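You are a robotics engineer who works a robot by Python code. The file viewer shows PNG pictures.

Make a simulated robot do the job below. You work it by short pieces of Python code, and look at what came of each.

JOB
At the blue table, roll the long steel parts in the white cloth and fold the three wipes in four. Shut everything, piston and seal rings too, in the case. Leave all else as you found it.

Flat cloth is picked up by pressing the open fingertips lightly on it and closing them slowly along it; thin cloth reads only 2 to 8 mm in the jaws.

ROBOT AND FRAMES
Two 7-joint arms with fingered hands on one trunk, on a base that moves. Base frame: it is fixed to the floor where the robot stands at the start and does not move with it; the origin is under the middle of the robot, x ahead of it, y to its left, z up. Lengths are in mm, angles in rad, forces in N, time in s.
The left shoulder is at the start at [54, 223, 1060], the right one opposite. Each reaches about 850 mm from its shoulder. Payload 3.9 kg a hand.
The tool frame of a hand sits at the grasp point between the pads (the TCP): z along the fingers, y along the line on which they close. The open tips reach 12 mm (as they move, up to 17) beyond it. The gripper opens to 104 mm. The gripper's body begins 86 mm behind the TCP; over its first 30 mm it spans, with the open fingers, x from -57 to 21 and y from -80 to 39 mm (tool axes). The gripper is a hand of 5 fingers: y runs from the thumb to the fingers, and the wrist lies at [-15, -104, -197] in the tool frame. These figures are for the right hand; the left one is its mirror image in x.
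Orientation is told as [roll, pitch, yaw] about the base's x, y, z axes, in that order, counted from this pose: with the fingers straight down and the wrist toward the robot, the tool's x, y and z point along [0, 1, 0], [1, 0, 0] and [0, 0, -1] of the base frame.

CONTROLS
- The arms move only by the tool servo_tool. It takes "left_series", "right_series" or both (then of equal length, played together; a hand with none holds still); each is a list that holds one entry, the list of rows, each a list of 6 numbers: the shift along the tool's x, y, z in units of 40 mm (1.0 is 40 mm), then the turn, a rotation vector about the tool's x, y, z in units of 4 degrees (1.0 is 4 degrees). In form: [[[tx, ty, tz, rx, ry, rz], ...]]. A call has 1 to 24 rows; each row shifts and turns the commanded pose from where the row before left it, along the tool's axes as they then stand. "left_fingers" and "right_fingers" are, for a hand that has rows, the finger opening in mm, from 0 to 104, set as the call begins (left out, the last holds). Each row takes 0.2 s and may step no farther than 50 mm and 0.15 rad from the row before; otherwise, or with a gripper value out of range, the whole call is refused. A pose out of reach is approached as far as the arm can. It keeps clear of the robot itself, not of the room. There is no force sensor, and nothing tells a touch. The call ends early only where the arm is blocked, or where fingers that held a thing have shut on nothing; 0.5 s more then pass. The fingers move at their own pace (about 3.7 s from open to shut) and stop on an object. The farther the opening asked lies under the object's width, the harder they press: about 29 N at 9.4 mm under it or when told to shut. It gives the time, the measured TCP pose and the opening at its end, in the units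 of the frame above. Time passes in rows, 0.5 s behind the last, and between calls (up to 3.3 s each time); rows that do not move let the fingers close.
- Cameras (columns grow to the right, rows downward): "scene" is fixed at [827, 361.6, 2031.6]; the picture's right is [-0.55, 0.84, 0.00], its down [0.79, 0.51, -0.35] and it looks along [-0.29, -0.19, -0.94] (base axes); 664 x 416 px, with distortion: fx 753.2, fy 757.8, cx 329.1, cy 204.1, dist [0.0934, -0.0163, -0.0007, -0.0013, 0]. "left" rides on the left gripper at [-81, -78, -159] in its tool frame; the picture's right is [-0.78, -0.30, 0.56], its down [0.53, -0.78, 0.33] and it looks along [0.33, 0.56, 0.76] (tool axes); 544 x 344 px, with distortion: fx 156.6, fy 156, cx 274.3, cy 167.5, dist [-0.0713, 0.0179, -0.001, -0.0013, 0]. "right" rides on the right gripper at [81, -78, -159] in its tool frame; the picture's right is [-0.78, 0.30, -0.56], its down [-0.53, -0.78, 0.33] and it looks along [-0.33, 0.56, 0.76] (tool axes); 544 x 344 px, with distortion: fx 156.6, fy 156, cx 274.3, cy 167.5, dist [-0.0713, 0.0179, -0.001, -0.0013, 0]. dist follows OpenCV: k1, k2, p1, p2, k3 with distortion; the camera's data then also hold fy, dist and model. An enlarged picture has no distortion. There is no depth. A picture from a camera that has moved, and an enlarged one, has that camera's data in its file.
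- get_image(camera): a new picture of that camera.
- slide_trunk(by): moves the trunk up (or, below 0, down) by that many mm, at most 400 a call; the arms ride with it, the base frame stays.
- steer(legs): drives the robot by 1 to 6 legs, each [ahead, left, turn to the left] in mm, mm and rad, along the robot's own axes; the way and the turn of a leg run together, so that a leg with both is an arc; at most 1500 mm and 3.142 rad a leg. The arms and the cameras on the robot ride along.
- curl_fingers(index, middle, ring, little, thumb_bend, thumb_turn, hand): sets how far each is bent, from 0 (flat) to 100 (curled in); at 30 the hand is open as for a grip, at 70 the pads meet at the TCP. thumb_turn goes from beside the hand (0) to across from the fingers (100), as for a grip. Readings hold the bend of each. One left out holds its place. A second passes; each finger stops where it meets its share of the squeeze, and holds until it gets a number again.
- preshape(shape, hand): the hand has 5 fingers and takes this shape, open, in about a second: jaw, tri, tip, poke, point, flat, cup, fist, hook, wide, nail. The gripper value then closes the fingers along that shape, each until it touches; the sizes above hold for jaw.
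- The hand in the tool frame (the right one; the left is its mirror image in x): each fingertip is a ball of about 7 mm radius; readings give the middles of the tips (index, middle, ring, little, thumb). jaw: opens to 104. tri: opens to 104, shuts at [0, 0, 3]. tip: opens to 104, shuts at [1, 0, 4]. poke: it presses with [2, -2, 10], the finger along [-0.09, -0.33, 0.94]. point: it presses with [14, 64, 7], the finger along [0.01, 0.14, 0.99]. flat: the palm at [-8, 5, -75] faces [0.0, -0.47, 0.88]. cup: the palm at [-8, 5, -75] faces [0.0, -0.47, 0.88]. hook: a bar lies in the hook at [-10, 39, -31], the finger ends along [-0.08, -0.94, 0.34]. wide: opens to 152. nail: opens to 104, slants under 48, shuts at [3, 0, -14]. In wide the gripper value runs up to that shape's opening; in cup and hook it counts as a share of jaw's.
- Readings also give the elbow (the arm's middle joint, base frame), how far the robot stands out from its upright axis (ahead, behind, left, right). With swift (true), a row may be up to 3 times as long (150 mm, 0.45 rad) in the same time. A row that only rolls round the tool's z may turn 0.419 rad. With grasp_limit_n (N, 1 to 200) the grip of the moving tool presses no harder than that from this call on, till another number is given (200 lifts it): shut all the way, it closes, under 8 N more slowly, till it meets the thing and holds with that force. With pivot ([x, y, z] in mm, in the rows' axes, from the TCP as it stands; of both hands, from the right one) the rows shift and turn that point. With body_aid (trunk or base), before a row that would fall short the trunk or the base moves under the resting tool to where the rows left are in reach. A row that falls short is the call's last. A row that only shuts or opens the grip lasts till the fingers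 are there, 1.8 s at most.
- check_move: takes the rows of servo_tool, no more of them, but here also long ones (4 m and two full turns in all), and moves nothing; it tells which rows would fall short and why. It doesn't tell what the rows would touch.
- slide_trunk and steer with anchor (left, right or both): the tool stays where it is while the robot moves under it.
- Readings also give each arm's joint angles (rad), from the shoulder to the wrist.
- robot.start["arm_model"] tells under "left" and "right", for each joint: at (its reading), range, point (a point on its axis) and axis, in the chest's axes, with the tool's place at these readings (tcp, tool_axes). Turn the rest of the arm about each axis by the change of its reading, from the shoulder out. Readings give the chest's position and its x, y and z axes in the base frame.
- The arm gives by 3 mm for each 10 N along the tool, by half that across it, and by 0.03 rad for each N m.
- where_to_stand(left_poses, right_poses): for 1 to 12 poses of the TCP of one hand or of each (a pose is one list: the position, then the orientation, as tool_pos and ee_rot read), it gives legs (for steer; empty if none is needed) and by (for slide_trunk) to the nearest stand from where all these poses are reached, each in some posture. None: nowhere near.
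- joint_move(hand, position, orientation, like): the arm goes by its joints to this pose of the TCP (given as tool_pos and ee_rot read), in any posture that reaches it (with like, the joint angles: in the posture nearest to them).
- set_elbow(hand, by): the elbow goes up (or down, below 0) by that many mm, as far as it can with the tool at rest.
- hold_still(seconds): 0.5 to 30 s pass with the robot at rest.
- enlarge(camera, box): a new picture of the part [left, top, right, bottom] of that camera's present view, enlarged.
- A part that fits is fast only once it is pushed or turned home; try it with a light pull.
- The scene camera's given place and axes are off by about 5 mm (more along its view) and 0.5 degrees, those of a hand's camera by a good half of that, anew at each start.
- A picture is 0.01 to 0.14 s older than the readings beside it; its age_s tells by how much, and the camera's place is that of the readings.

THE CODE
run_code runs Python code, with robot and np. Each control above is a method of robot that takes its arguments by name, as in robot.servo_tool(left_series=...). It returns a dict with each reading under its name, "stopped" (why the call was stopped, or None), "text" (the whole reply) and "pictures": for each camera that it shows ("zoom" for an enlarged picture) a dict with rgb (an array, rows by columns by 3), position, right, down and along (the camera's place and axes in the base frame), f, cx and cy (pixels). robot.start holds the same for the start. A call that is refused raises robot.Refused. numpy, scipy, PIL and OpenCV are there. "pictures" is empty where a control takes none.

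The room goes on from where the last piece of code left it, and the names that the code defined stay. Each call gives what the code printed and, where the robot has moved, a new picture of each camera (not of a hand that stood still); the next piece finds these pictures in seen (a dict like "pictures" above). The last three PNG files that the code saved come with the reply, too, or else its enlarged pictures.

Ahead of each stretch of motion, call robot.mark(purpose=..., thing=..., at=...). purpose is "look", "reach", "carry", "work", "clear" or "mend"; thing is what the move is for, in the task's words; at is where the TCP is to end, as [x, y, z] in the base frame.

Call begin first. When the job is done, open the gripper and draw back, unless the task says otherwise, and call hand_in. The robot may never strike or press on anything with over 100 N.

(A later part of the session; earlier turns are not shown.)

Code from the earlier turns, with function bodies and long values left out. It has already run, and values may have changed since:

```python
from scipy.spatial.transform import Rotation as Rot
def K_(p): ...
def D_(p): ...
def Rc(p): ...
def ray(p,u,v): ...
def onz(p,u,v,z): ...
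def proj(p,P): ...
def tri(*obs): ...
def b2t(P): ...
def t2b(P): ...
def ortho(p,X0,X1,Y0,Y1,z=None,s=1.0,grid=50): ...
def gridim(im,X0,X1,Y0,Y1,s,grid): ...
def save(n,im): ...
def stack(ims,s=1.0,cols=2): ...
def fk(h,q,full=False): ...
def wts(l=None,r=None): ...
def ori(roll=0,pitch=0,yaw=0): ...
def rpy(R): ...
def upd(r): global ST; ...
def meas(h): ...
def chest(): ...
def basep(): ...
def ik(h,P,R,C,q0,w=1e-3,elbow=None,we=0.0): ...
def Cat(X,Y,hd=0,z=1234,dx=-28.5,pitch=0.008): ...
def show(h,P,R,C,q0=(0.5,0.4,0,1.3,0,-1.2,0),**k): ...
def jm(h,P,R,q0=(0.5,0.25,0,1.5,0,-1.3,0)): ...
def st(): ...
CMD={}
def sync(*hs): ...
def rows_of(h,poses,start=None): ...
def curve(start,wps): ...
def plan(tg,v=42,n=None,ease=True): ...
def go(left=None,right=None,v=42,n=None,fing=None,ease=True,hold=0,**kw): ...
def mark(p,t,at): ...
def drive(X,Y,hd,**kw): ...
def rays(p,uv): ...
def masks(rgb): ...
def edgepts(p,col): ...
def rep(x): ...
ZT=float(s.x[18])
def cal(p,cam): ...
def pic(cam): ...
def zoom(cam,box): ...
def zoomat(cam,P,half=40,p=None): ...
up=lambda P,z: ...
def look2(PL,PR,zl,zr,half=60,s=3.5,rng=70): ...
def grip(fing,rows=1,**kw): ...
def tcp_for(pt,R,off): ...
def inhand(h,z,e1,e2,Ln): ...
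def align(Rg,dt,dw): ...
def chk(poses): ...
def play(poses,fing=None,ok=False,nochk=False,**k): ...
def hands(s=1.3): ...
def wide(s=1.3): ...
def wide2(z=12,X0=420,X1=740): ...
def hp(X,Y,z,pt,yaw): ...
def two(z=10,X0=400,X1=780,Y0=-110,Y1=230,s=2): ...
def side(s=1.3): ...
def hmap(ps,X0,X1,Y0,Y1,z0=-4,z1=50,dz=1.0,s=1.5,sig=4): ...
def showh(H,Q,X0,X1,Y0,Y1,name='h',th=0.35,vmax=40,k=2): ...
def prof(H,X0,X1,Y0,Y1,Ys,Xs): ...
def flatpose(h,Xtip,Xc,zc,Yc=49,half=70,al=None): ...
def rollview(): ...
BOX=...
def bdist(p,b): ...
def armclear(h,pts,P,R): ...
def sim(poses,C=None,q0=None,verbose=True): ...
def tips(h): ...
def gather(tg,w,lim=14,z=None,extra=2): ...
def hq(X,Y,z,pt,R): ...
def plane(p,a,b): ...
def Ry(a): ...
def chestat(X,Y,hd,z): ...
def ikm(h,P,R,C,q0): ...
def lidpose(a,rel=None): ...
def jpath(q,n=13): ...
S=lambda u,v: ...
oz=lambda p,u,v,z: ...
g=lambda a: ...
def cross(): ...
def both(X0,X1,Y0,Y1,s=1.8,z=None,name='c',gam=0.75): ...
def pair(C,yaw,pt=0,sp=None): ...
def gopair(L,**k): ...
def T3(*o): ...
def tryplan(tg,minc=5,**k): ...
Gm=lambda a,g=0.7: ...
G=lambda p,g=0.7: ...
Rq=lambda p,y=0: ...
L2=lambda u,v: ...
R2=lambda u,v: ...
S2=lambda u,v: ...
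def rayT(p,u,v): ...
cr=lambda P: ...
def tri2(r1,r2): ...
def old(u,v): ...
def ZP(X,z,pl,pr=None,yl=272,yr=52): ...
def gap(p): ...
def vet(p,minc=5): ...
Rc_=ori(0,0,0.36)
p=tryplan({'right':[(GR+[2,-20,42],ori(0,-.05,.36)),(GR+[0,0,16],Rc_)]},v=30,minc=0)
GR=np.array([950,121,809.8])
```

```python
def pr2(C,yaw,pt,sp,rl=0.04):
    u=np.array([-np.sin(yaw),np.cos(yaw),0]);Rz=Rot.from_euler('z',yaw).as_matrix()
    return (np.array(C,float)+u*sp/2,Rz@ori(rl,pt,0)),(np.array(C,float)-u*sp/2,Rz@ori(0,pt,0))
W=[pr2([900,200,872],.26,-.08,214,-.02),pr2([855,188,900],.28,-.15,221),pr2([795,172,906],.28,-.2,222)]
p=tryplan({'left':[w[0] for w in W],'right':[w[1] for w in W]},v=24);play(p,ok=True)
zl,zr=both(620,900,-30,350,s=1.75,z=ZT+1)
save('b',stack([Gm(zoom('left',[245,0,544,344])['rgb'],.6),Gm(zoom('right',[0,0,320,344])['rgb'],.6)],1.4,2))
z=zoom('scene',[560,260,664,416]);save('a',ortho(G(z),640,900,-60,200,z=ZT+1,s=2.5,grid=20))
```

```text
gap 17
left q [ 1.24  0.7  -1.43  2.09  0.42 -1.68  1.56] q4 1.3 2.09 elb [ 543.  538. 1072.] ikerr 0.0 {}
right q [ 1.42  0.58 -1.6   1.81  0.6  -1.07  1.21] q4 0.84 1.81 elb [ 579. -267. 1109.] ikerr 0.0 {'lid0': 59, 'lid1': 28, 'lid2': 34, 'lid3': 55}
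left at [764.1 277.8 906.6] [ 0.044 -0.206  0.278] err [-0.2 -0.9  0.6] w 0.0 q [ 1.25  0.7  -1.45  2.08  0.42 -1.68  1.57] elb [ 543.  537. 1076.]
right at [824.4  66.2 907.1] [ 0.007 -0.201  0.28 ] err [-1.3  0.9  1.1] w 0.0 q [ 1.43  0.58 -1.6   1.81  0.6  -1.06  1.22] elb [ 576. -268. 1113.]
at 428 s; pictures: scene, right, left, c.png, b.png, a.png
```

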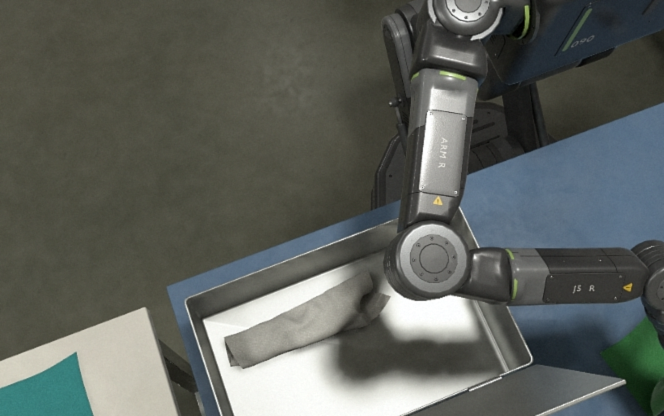

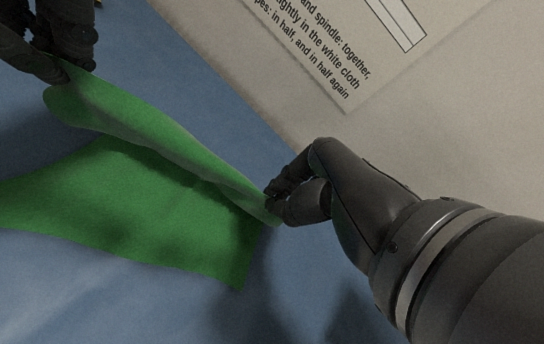

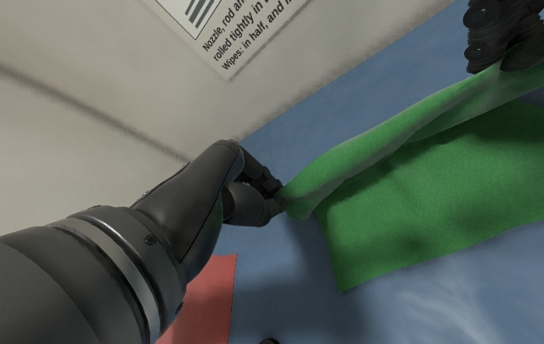

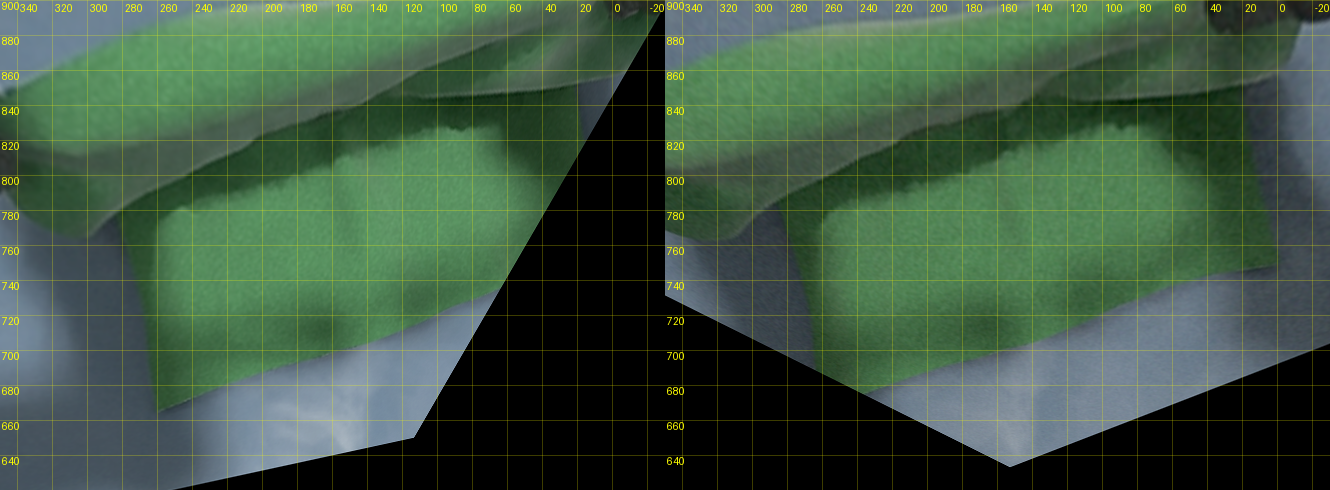

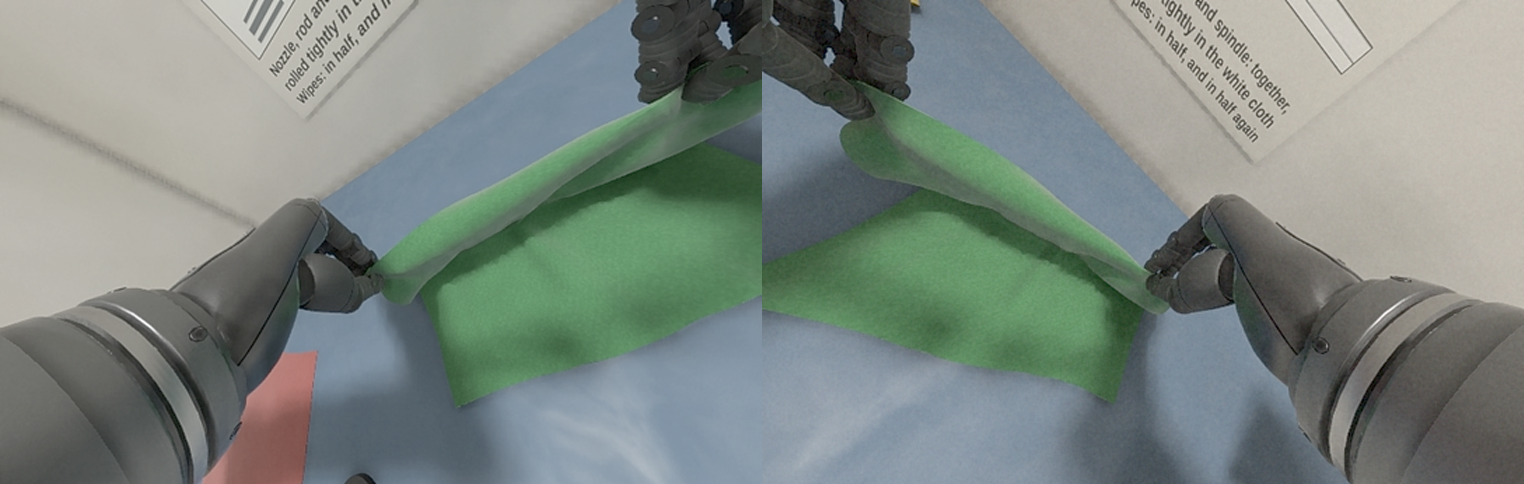

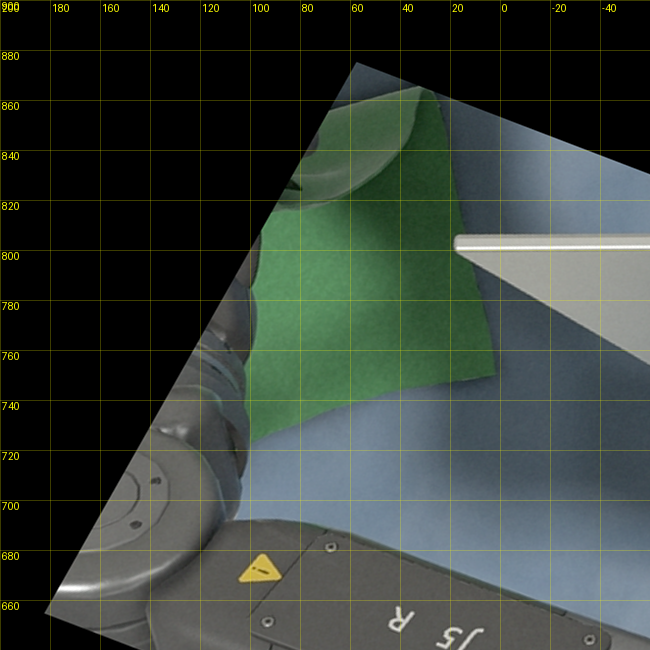

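```python
RY=lambda r,p,y:Rot.from_euler('z',y).as_matrix()@ori(r,p,0)
WL=[([728,264,890],RY(.06,-.3,.28)),([698,251,856],RY(.12,-.42,.26)),([686,246,826],RY(.18,-.5,.24))]
WR=[([802,53,888],RY(0,-.25,.25)),([788,41,855],RY(0,-.3,.2)),([784,36,826],RY(0,-.33,.15))]
p=tryplan({'left':WL,'right':WR},v=20);play(p,ok=True)
zl,zr=both(620,900,-30,350,s=1.75,z=ZT+2)
save('b',stack([Gm(zoom('left',[245,0,544,344])['rgb'],.6),Gm(zoom('right',[0,0,320,344])['rgb'],.6)],1.4,2))
z=zoom('scene',[560,260,664,416]);save('a',ortho(G(z),640,900,-60,200,z=ZT+1,s=2.5,grid=20))
```

```text
gap 16
left q [ 1.01  0.5  -1.77  2.12 -0.2  -2.01  1.74] q4 2.12 2.21 elb [538. 480. 995.] ikerr 0.0 {'table': 62}
right q [ 1.17  0.65 -1.66  1.93  0.1  -1.16  1.53] q4 1.84 1.96 elb [ 544. -287. 1047.] ikerr 0.0 {'case': 53, 'caseL': 21, 'lid1': 63}
left at [686.8 243.3 826.8] [ 0.178 -0.499  0.244] err [ 0.8 -2.7  0.8] w 0.0 q [ 0.97  0.49 -1.72  2.12 -0.23 -2.01  1.69] elb [531. 480. 984.]
right at [781.7  38.8 826.9] [ 0.012 -0.332  0.149] err [-2.3  2.8  0.9] w 0.0 q [ 1.17  0.65 -1.66  1.94  0.1  -1.15  1.54] elb [ 542. -287. 1047.]
at 433 s; pictures: scene, right, left, c.png, b.png, a.png
```

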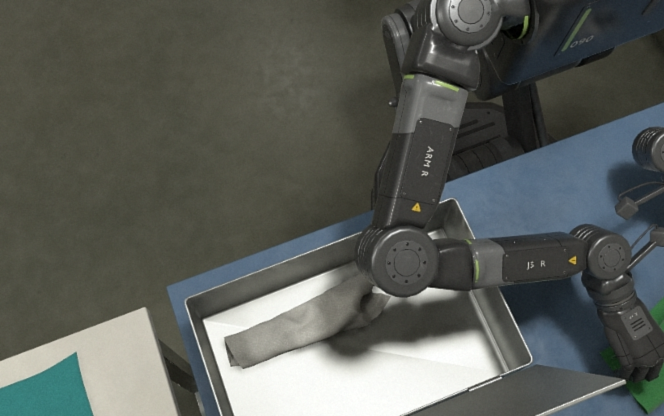

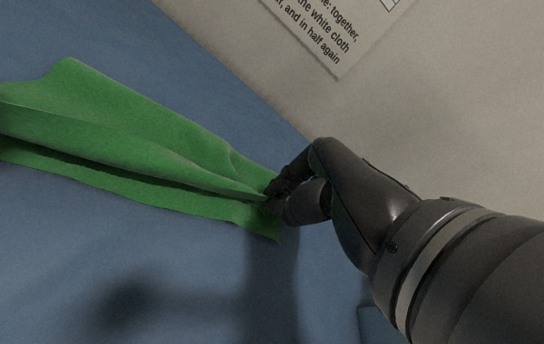

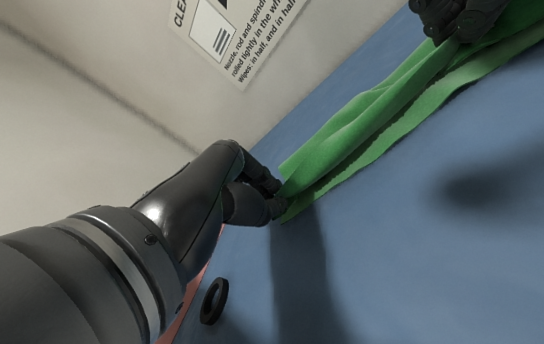

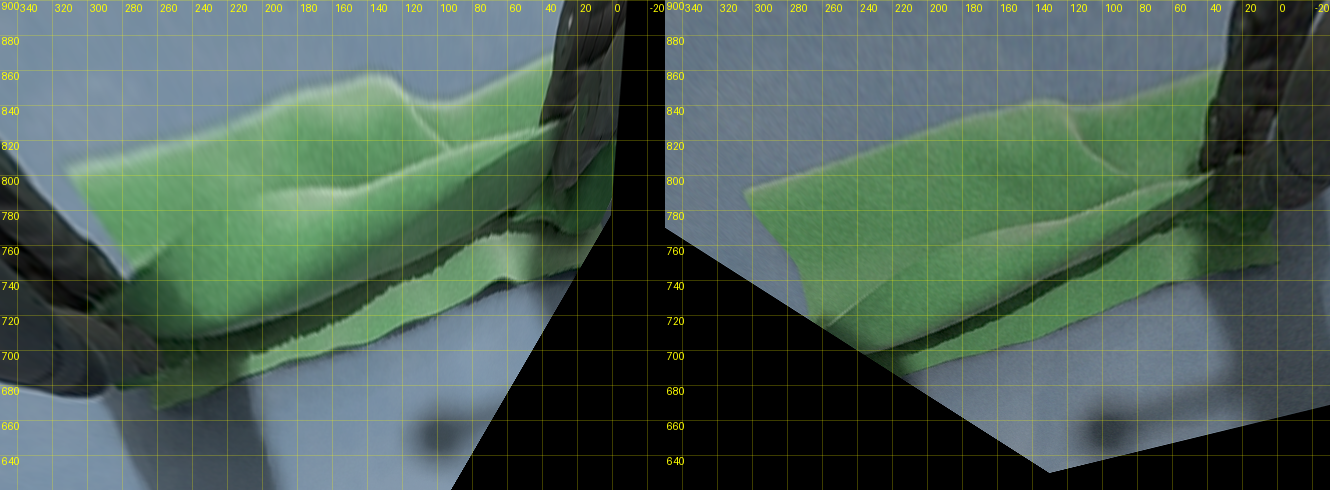

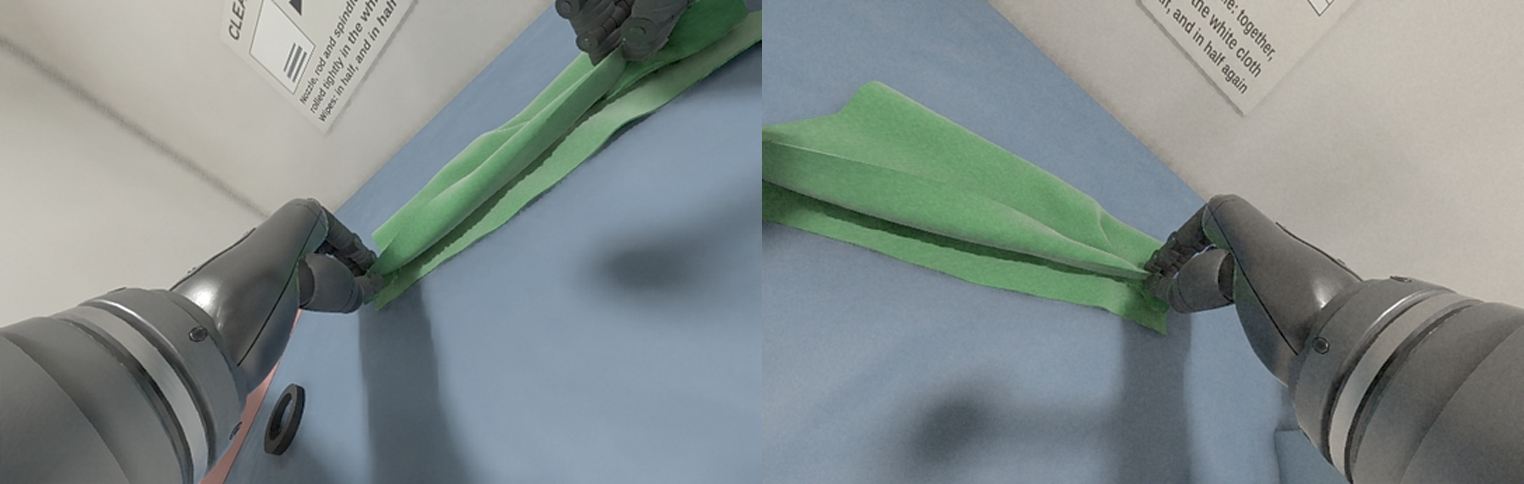

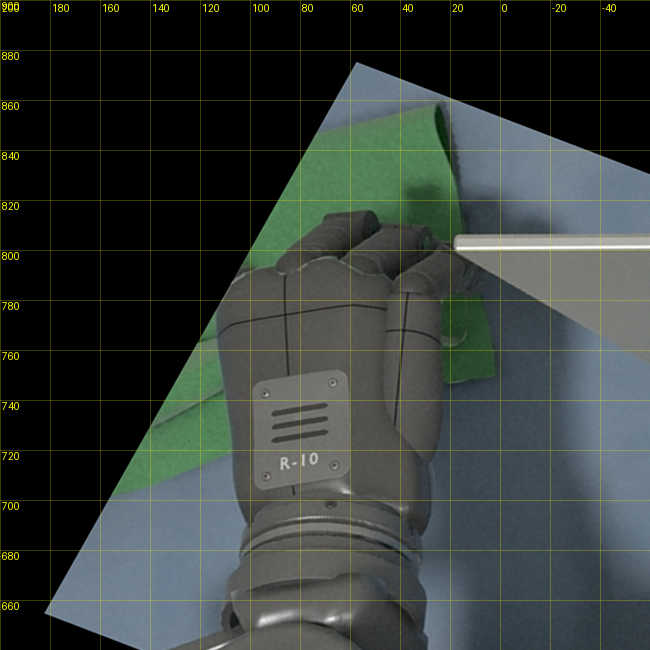

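```python
WL=[([689,244,836],RY(.12,-.4,.26)),([692,244,822],RY(.05,-.25,.28))]
WR=[([792,42,848],RY(0,-.25,.2)),([802,43,822],RY(0,-.15,.25))]
p=tryplan({'left':WL,'right':WR},v=14);play(p,ok=True)
dn=np.array([0.96,0.28,0]);PL=np.array([692,244,821.]);PR=np.array([802,43,821.])
sq=[(0,-.15,1),(2,-.05,1),(5,.05,0.5),(9,.1,0),(16,.1,-.5),(26,.1,-1),(38,.1,-1),(50,.1,-1),(62,.1,-1),(74,.1,-.5),(82,.08,6),(86,.05,25),(86,0.05,45)]
pp={'left':[(PL-dn*s*0.72+[0,0,dz],RY(0.03,pt-0.05*(i<3),.28)) for i,(s,pt,dz) in enumerate(sq)],'right':[(PR-dn*s+[0,0,dz],RY(0,pt,.25)) for s,pt,dz in sq]}
vet(pp);play(pp,fing={'left':26,'right':26},ok=True)
zl,zr=both(620,900,-30,350,s=1.75,z=ZT+2)
save('b',stack([Gm(zoom('left',[245,0,544,344])['rgb'],.6),Gm(zoom('right',[0,0,320,344])['rgb'],.6)],1.4,2))
z=zoom('scene',[560,260,664,416]);save('a',ortho(G(z),640,900,-60,200,z=ZT+1,s=2.5,grid=20))
```

```text
gap 46
left q [ 0.97  0.6  -1.54  2.15  0.06 -1.81  1.69] q4 2.13 2.17 elb [520. 509. 997.] ikerr 0.0 {'table': 67}
right q [ 1.28  0.6  -1.67  1.79  0.45 -1.01  1.3 ] q4 1.79 1.93 elb [ 562. -276. 1071.] ikerr 0.0 {'case': 60, 'caseL': 29, 'lid0': 59, 'lid1': 68}
left at [692.7 242.  822.7] [ 0.049 -0.251  0.284] err [ 0.7 -2.   0.7] w 0.0 q [ 0.95  0.59 -1.52  2.15  0.05 -1.82  1.68] elb [519. 507. 993.]
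right at [800.1  45.  822.1] [ 0.007 -0.15   0.254] err [-1.9  2.   0.1] w 0.0 q [ 1.28  0.61 -1.67  1.8   0.45 -1.    1.3 ] elb [ 561. -276. 1073.]
gap 26
left q [ 1.    0.59 -1.33  2.31  0.5  -1.96  1.67] q4 2.08 2.31 elb [ 529.  506. 1007.] ikerr 0.0 {}
right q [ 1.4   0.72 -1.65  2.06  0.76 -1.22  1.24] q4 1.66 2.06 elb [ 550. -308. 1108.] ikerr 0.0 {'caseL': 44, 'lid0': 47, 'lid1': 44, 'lid2': 56}
left at [634.2 226.6 864.8] [0.035 0.049 0.282] err [ 1.7 -0.1 -1.2] w 27.0 q [ 1.03  0.58 -1.37  2.3   0.52 -1.95  1.7 ] elb [ 534.  507. 1014.]
right at [720.6  18.5 865.3] [0.    0.052 0.251] err [ 1.2 -0.4 -0.7] w 28.1 q [ 1.43  0.73 -1.69  2.06  0.77 -1.2   1.26] elb [ 550. -307. 1117.]
at 439 s; pictures: scene, right, left, c.png, b.png, a.png
```

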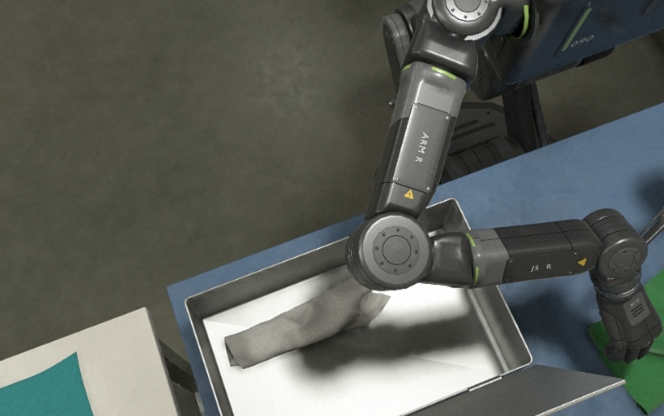

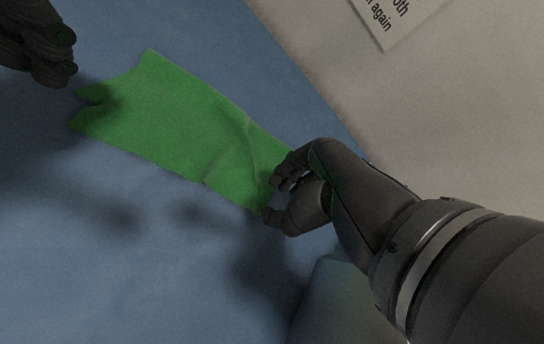

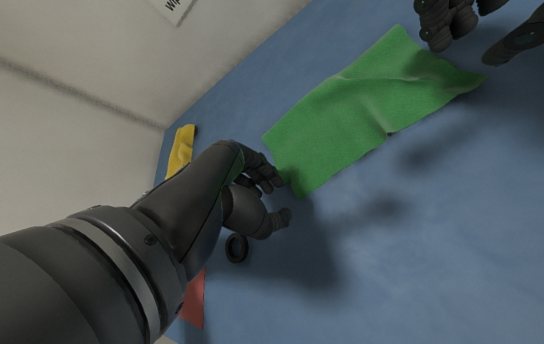

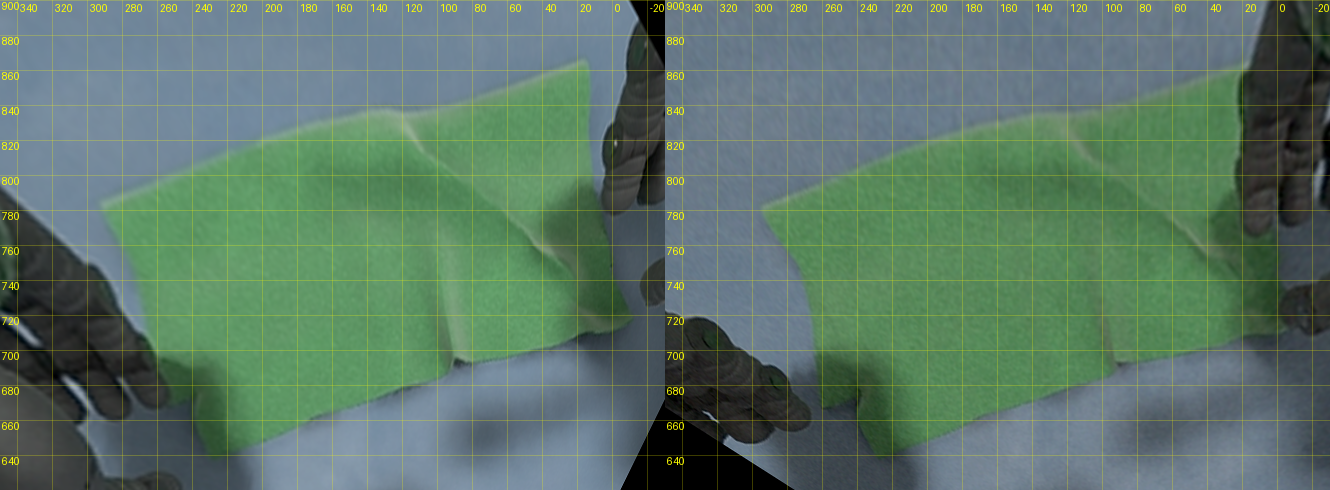

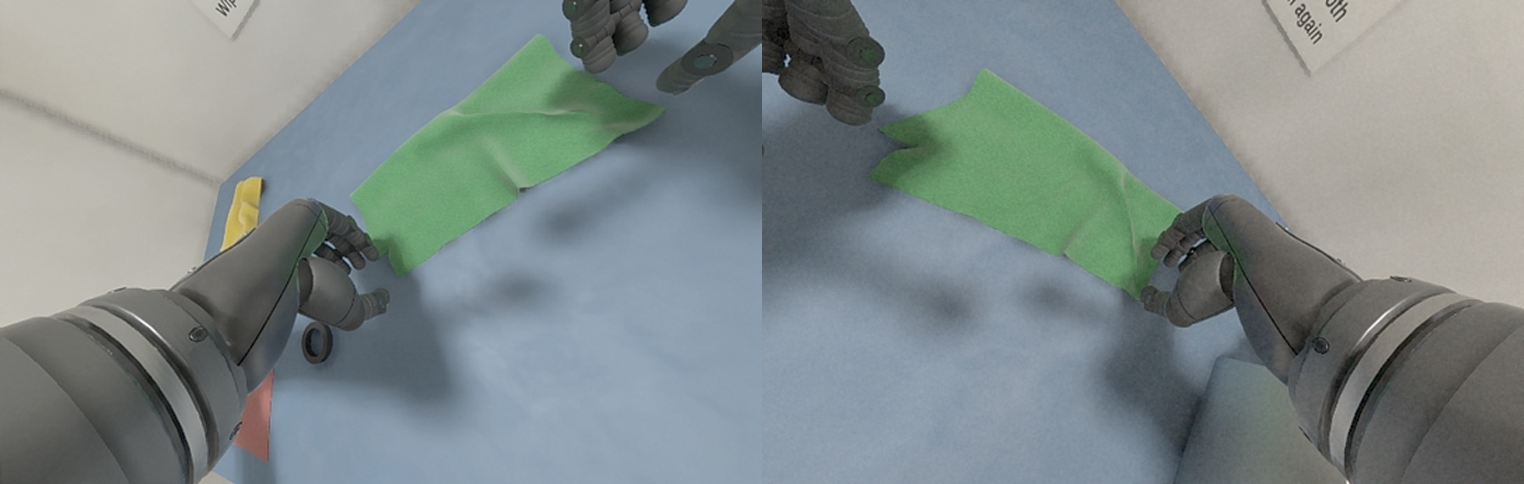

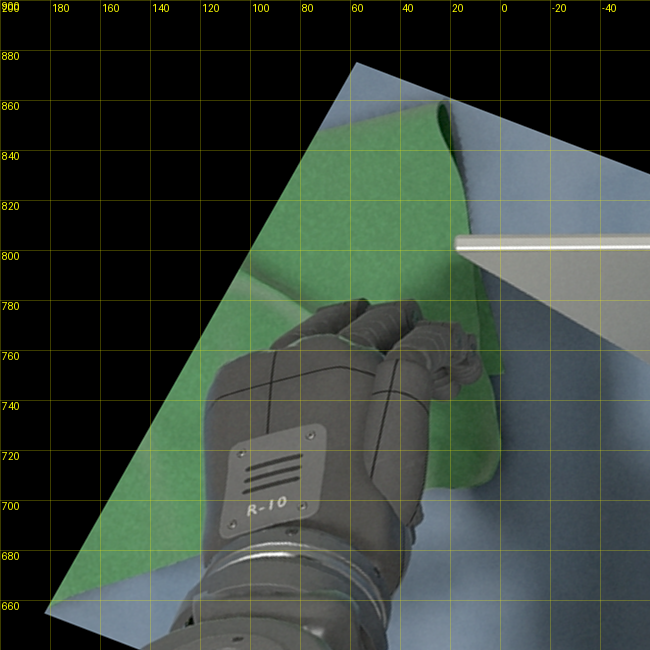

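```python
RLp=ori(0,-.02,0.14);RRp=ori(0,-.02,0.42)
GL=np.array([677,211,810.2]);GR=np.array([733,35,810.2])
p=tryplan({'left':[(GL+[-10,4,36],RLp),(GL+[0,0,16],RLp)],'right':[(GR+[-4,-4,36],RRp),(GR+[0,0,16],RRp)]},v=22)
play(p,fing={'left':32,'right':32},ok=True)
print(tips('left'),tips('right'))
zl,zr=both(610,800,-40,300,s=1.95,z=ZT+2)
```

```text
gap 11
left q [ 1.01  0.61 -1.45  2.16  0.37 -1.66  1.58] q4 2.16 2.29 elb [ 528.  511. 1011.] ikerr 0.0 {}
right q [ 1.35  0.7  -1.73  1.97  0.63 -0.99  1.15] q4 1.97 2.06 elb [ 550. -303. 1094.] ikerr 0.0 {'caseL': 61}
left at [678.2 210.6 824.8] [ 0.    -0.019  0.139] err [ 1.2 -0.4 -1.4] w 32.4 q [ 1.    0.6  -1.44  2.15  0.36 -1.67  1.57] elb [ 527.  510. 1007.]
right at [733.4  34.6 826. ] [-0.002 -0.019  0.42 ] err [ 0.4 -0.4 -0.2] w 33.2 q [ 1.34  0.71 -1.72  1.97  0.63 -1.    1.14] elb [ 547. -303. 1092.]
[[700.9 207.8 821.2]
 [700.1 225.2 821. ]
 [696.2 241.7 825. ]
 [697.7 256.4 837.4]
 [653.7 207.3 821.2]] [[752.5  49.5 823.4]
 [759.   34.1 822.2]
 [765.8  18.4 826. ]
 [773.1   6.3 838.7]
 [711.3  24.1 822.3]]
at 440 s; pictures: scene, right, left, c.png
```

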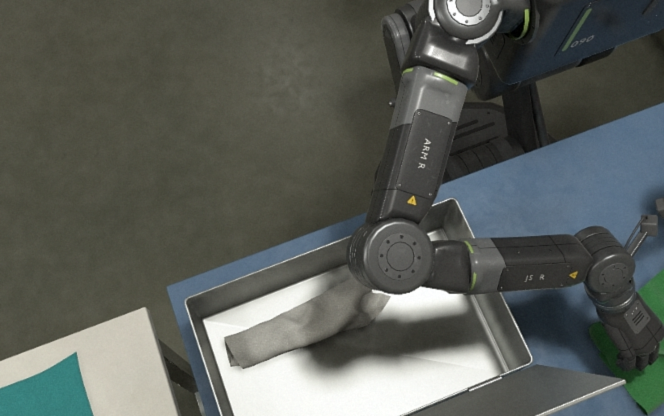

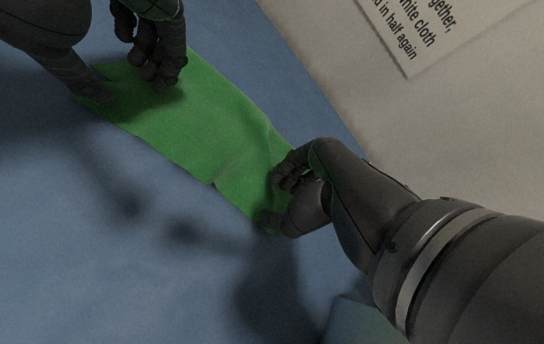

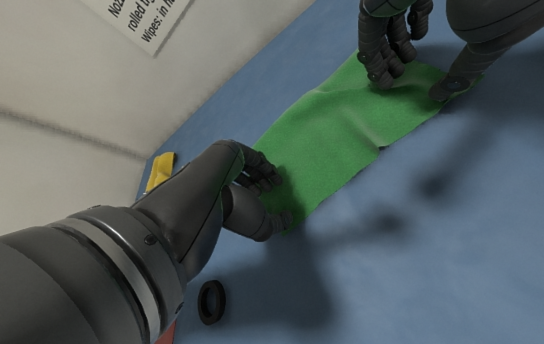

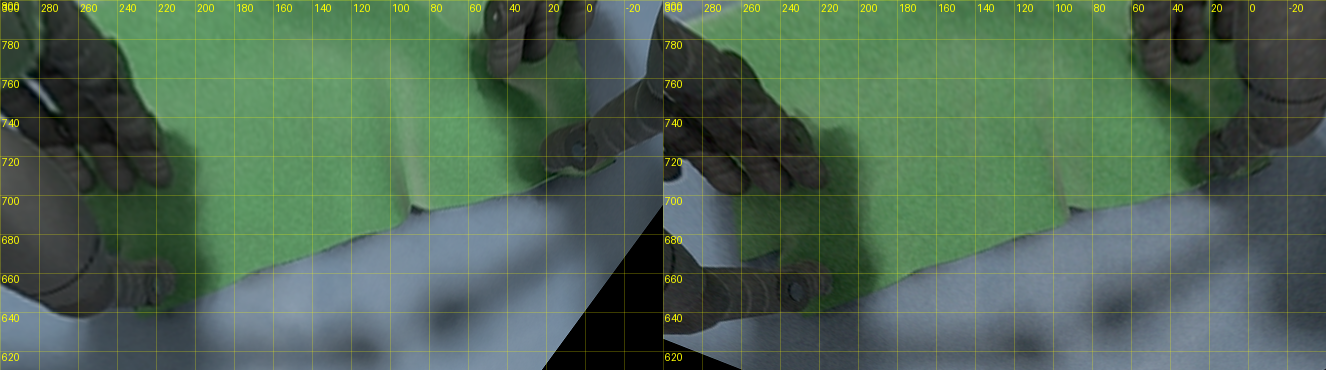

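```python
GL=np.array([676,211,810.8]);GR=np.array([732.5,35,810.3])
go(left=[(GL+[0,0,5],RLp),(GL,RLp)],right=[(GR+[0,0,5],RRp),(GR,RRp)],v=8,ok=True)
gather({'left':(GL,RLp,1),'right':(GR,RRp,1)},33,lim=14)
PLh,PRh=CMD['left'][0].copy(),CMD['right'][0].copy();print(PLh,PRh)
go(left=[(PLh+[8,8,28],RLp)],right=[(PRh+[8,0,28],RRp)],v=14,ok=True)
print(tips('left'),tips('right'))
zl,zr=both(610,800,-40,300,s=1.95,z=ZT+2);a,b=cross()
```

```text
left at [677.5 210.6 812.6] [-0.003 -0.024  0.141] err [ 1.5 -0.4  1.8] w 32.7 q [ 0.98  0.6  -1.46  2.13  0.33 -1.64  1.58] elb [ 523.  511. 1002.]
right at [733.3  34.9 812.8] [-0.002 -0.023  0.42 ] err [ 0.8 -0.1  2.5] w 33.8 q [ 1.31  0.7  -1.72  1.95  0.59 -0.98  1.15] elb [ 546. -301. 1084.]
left at [693.4 212.7 813. ] [-0.002 -0.023  0.139] err [ 1.1 -0.6  2.2] w 0.0 q [ 1.01  0.6  -1.46  2.09  0.36 -1.6   1.56] elb [ 528.  511. 1008.]
right at [748.5  42.5 813.8] [-0.002 -0.024  0.42 ] err [0.9 0.8 3.5] w 0.0 q [ 1.33  0.66 -1.73  1.89  0.62 -0.96  1.14] elb [ 556. -291. 1087.]
[692.339 213.302 810.8  ] [747.566  41.728 810.3  ]
left at [701.7 221.5 837.6] [-0.002 -0.019  0.141] err [ 1.4  0.2 -1.2] w 0.0 q [ 1.05  0.63 -1.41  2.12  0.42 -1.63  1.52] elb [ 531.  518. 1020.]
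right at [756.4  41.4 838.3] [-0.002 -0.019  0.42 ] err [ 0.8 -0.4  0. ] w 0.0 q [ 1.38  0.67 -1.71  1.91  0.7  -0.98  1.1 ] elb [ 557. -293. 1101.]
[[706.9 215.5 834. ]
 [704.2 232.5 834.1]
 [697.8 249.3 836.5]
 [697.5 264.3 850. ]
 [691.5 220.8 834.7]] [[757.6  44.9 834.3]
 [765.1  32.9 832.8]
 [768.1  16.1 837.4]
 [775.2   3.1 850.3]
 [750.1  37.3 833.9]]
at 445 s; pictures: scene, right, left, c.png, b.png
```

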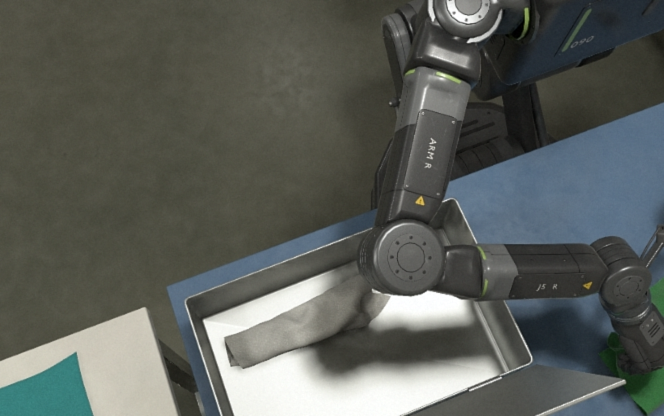

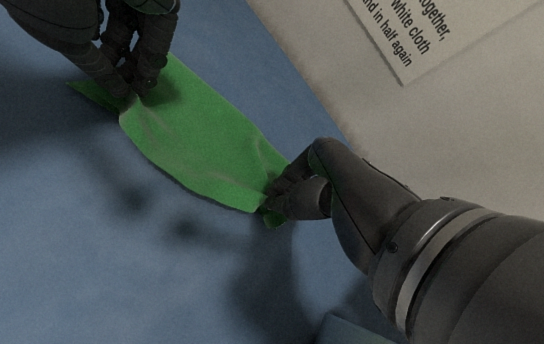

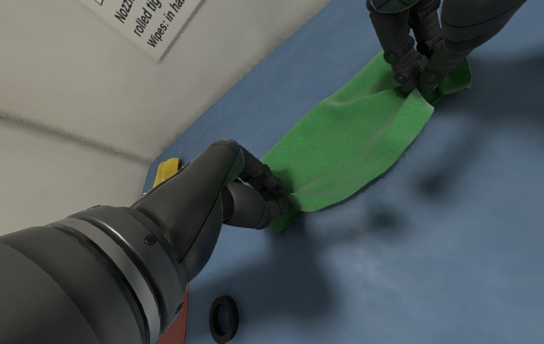

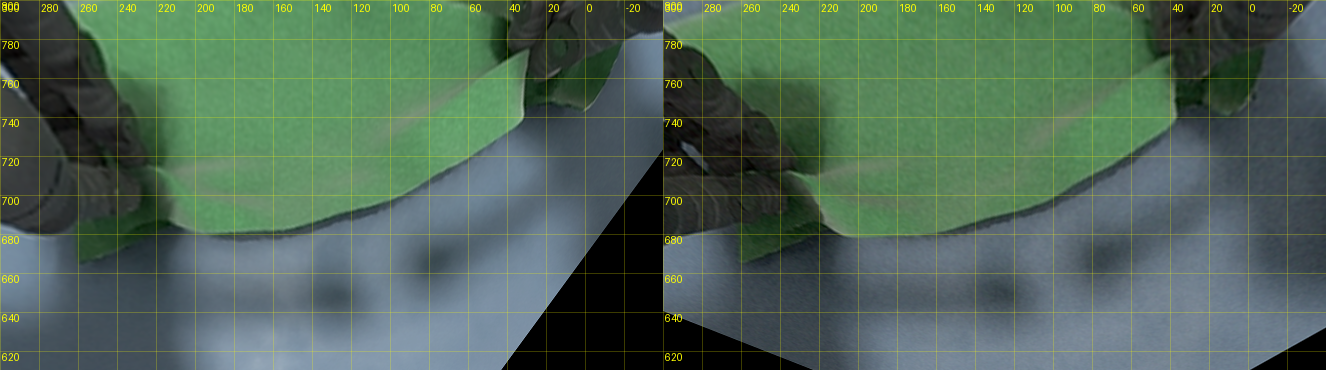

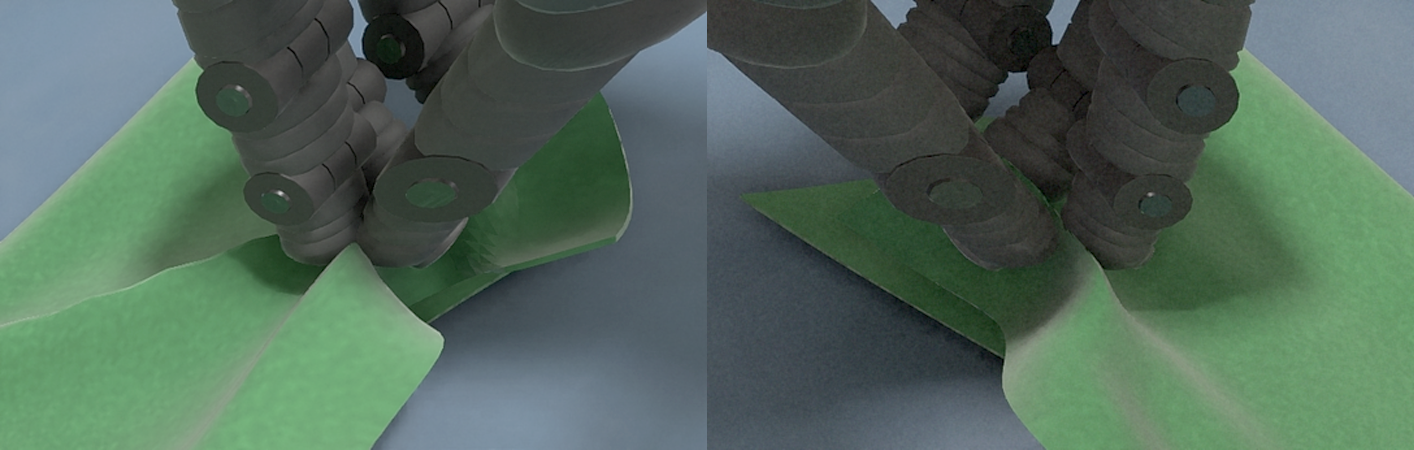

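```python
RLq=ori(0,-.1,0.22);RRq=ori(0,-.1,0.36)
WL=[([745,244,878],RLq),([795,260,885],RLq),([824,268,868],RLq)]
WR=[([806,48,878],RRq),([860,62,885],RRq),([890,70,868],RRq)]
p=tryplan({'left':WL,'right':WR},v=22);play(p,ok=True)
WL=[([790,258,872],RLq),([752,247,855],RLq),([731,241,830],RLq)]
WR=[([855,60,872],RRq),([816,49,855],RRq),([795,43,830],RRq)]
p=tryplan({'left':WL,'right':WR},v=20);play(p,ok=True)
zl,zr=both(620,920,-30,350,s=1.75,z=ZT+2)
save('b',stack([Gm(zoom('left',[245,0,544,344])['rgb'],.6),Gm(zoom('right',[0,0,320,344])['rgb'],.6)],1.4,2))
z=zoom('scene',[560,260,664,416]);save('a',ortho(G(z),640,900,-60,200,z=ZT+1,s=2.5,grid=20))
```

```text
gap 17
left q [ 1.16  0.63 -1.33  1.78  0.48 -1.43  1.36] q4 1.78 2.12 elb [ 546.  517. 1049.] ikerr 0.0 {}
right q [ 1.44  0.43 -1.65  1.39  0.87 -0.83  0.89] q4 1.39 1.89 elb [ 599. -224. 1110.] ikerr 0.0 {'lid0': 47, 'lid1': 21, 'lid2': 27, 'lid3': 54}
left at [825.5 267.8 867.7] [ 0.002 -0.1    0.223] err [ 1.5 -0.2 -0.3] w 0.0 q [ 1.17  0.62 -1.34  1.78  0.48 -1.44  1.37] elb [ 548.  517. 1051.]
right at [890.5  71.3 869. ] [ 0.002 -0.1    0.359] err [0.5 1.3 1. ] w 0.0 q [ 1.45  0.44 -1.66  1.4   0.88 -0.83  0.9 ] elb [ 598. -224. 1114.]
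gap 24
left q [ 1.04  0.64 -1.43  2.05  0.33 -1.59  1.57] q4 1.83 2.05 elb [ 528.  521. 1020.] ikerr 0.0 {}
right q [ 1.34  0.63 -1.69  1.8   0.59 -0.93  1.16] q4 1.47 1.8 elb [ 564. -283. 1087.] ikerr 0.0 {'caseL': 57, 'lid0': 48, 'lid1': 21, 'lid2': 29, 'lid3': 56}
left at [731.8 240.8 829.1] [ 0.002 -0.101  0.224] err [ 0.8 -0.2 -0.9] w 0.0 q [ 1.04  0.64 -1.43  2.04  0.32 -1.6   1.57] elb [ 528.  521. 1019.]
right at [795.3  43.6 830. ] [ 0.004 -0.101  0.359] err [0.3 0.6 0. ] w 0.0 q [ 1.34  0.63 -1.69  1.79  0.59 -0.93  1.16] elb [ 561. -282. 1089.]
at 449 s; pictures: scene, right, left, c.png, b.png, a.png
```

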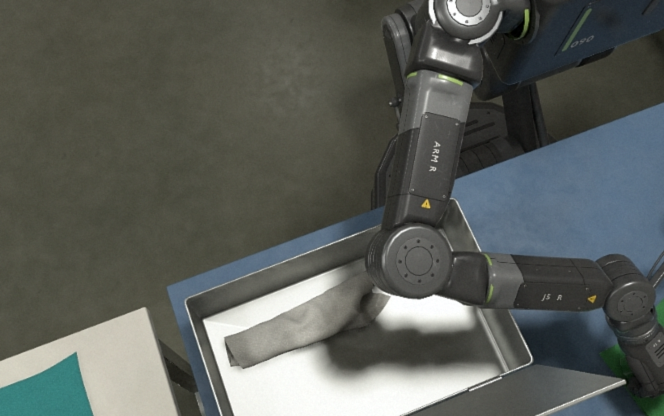

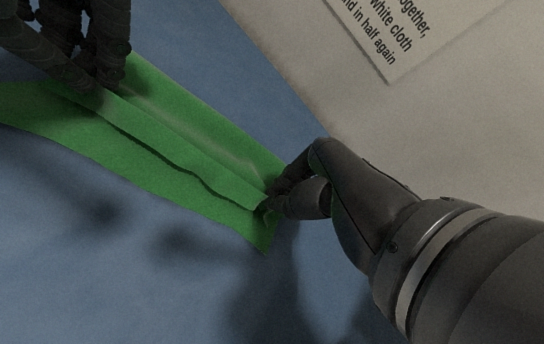

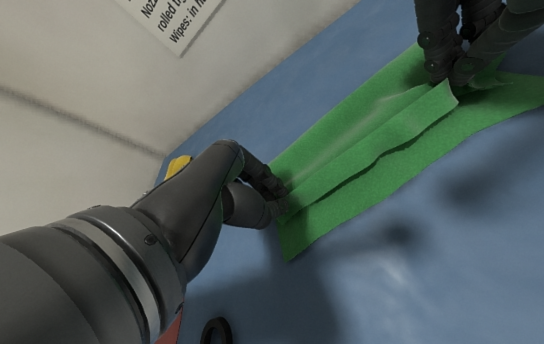

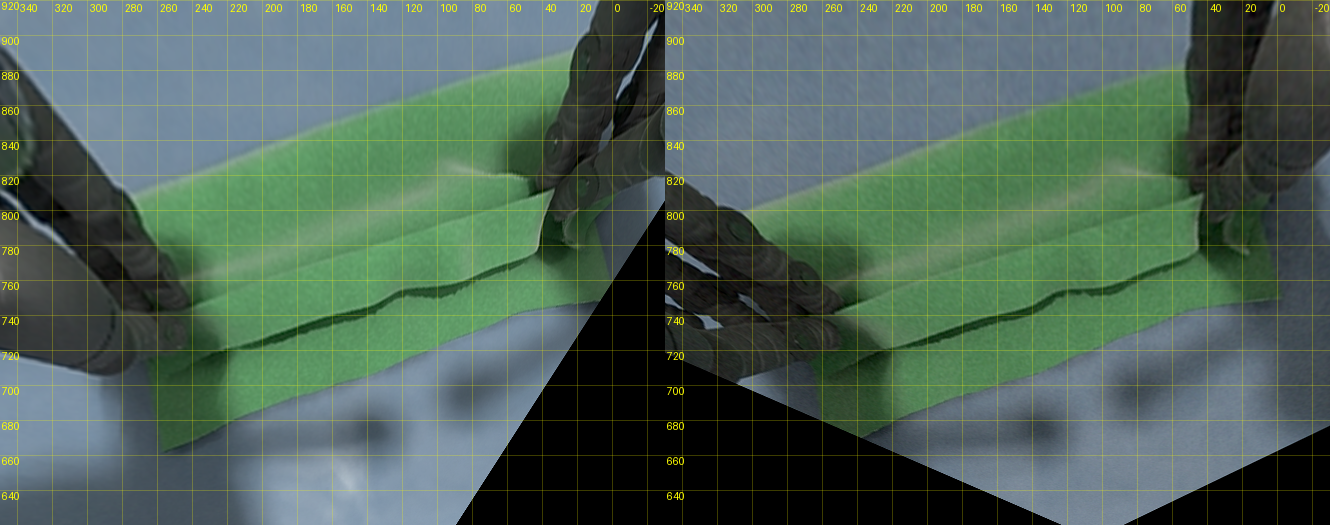

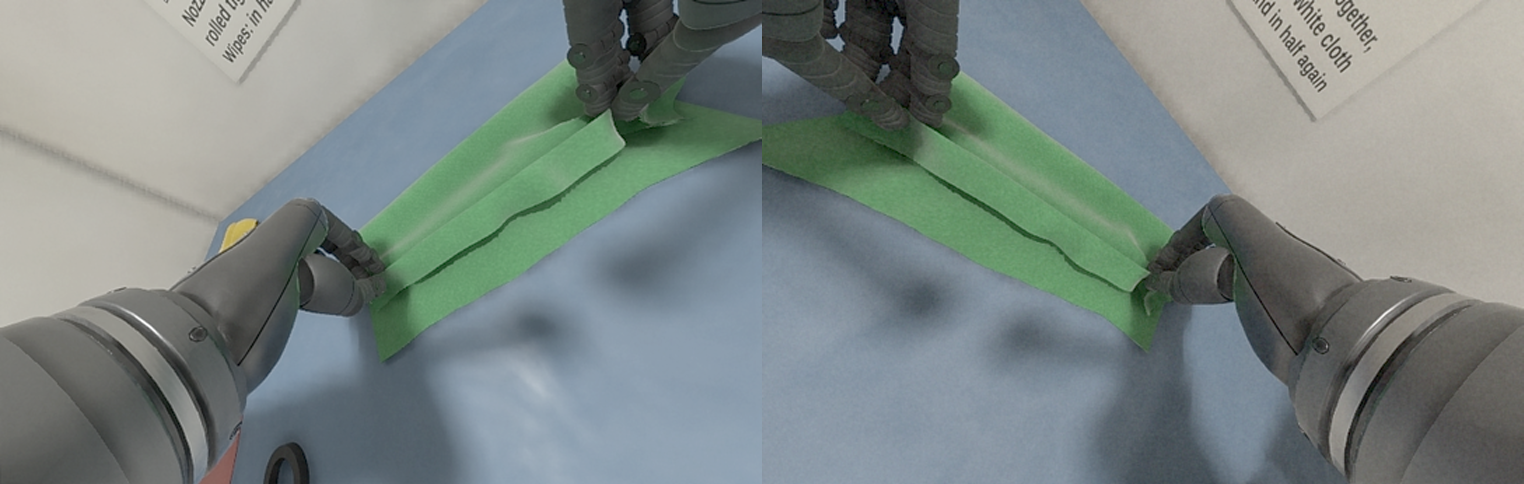

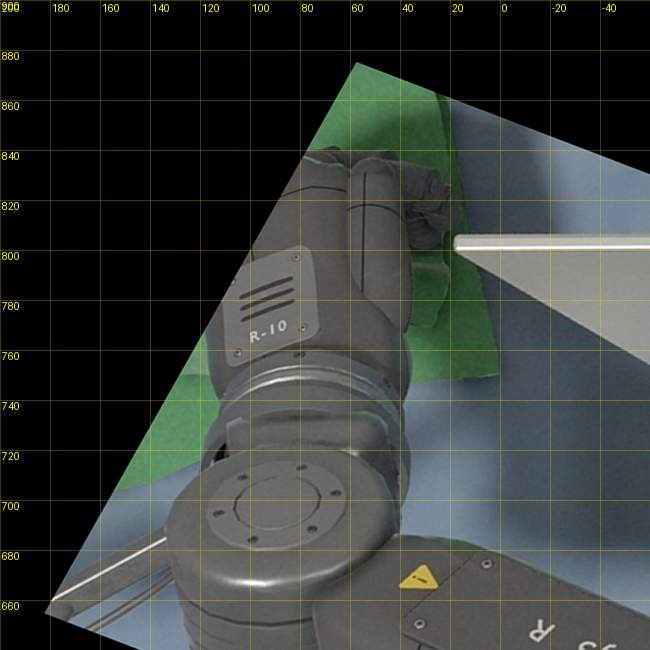

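```python
RLq=ori(0,0.02,0.26);RRq=ori(0,0.02,0.33)
PL=np.array([724,240,817.5]);PR=np.array([787,40,817.5])
play({'left':[(PL+[2,0,9],RLq),(PL+[0,0,5],RLq),(PL+[0,0,1],RLq)],'right':[(PR+[2,0,9],RRq),(PR+[0,0,5],RRq),(PR+[0,0,1],RRq)]},ok=True)
sq=[(4,0),(7,-.5),(10,-1),(13,-1),(16,-1),(20,-1),(27,-.5),(37,0),(47,0),(57,0),(65,5),(69,25),(69,45)]
pp={'left':[(PL-dn*s+[0,0,dz],RLq) for s,dz in sq],'right':[(PR-dn*s+[0,0,dz],RRq) for s,dz in sq]}
vet(pp);play(pp,fing={'left':34,'right':34},ok=True)
zl,zr=both(620,920,-30,350,s=1.75,z=ZT+2)
save('b',stack([Gm(zoom('left',[245,0,544,344])['rgb'],.6),Gm(zoom('right',[0,0,320,344])['rgb'],.6)],1.4,2))
z=zoom('scene',[560,260,664,416]);save('a',ortho(G(z),640,900,-60,200,z=ZT+1,s=2.5,grid=20))
```

```text
left at [724.4 239.1 817.7] [0.    0.019 0.261] err [ 0.4 -0.9 -0.8] w 0.0 q [ 1.03  0.62 -1.38  2.    0.44 -1.61  1.55] elb [ 529.  516. 1015.]
right at [788.3  41.2 818.8] [0.004 0.017 0.331] err [1.3 1.2 0.3] w 0.0 q [ 1.36  0.6  -1.7   1.74  0.74 -0.98  1.09] elb [ 569. -271. 1092.]
gap 17
left q [ 1.03  0.6  -1.36  2.25  0.48 -1.86  1.66] q4 2.01 2.25 elb [ 534.  508. 1015.] ikerr 0.0 {}
right q [ 1.41  0.74 -1.68  2.06  0.73 -1.14  1.19] q4 1.75 2.06 elb [ 547. -313. 1110.] ikerr 0.0 {'caseL': 56, 'lid0': 53, 'lid1': 55}
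left at [658.4 220.4 861.2] [0.002 0.021 0.259] err [ 0.6 -0.2 -1.3] w 35.1 q [ 1.03  0.59 -1.36  2.24  0.47 -1.87  1.66] elb [ 534.  507. 1012.]
right at [721.2  20.  861.7] [0.002 0.019 0.331] err [ 0.5 -0.6 -0.8] w 34.8 q [ 1.42  0.75 -1.7   2.07  0.73 -1.12  1.2 ] elb [ 545. -313. 1115.]
at 453 s; pictures: scene, right, left, c.png, b.png, a.png
```

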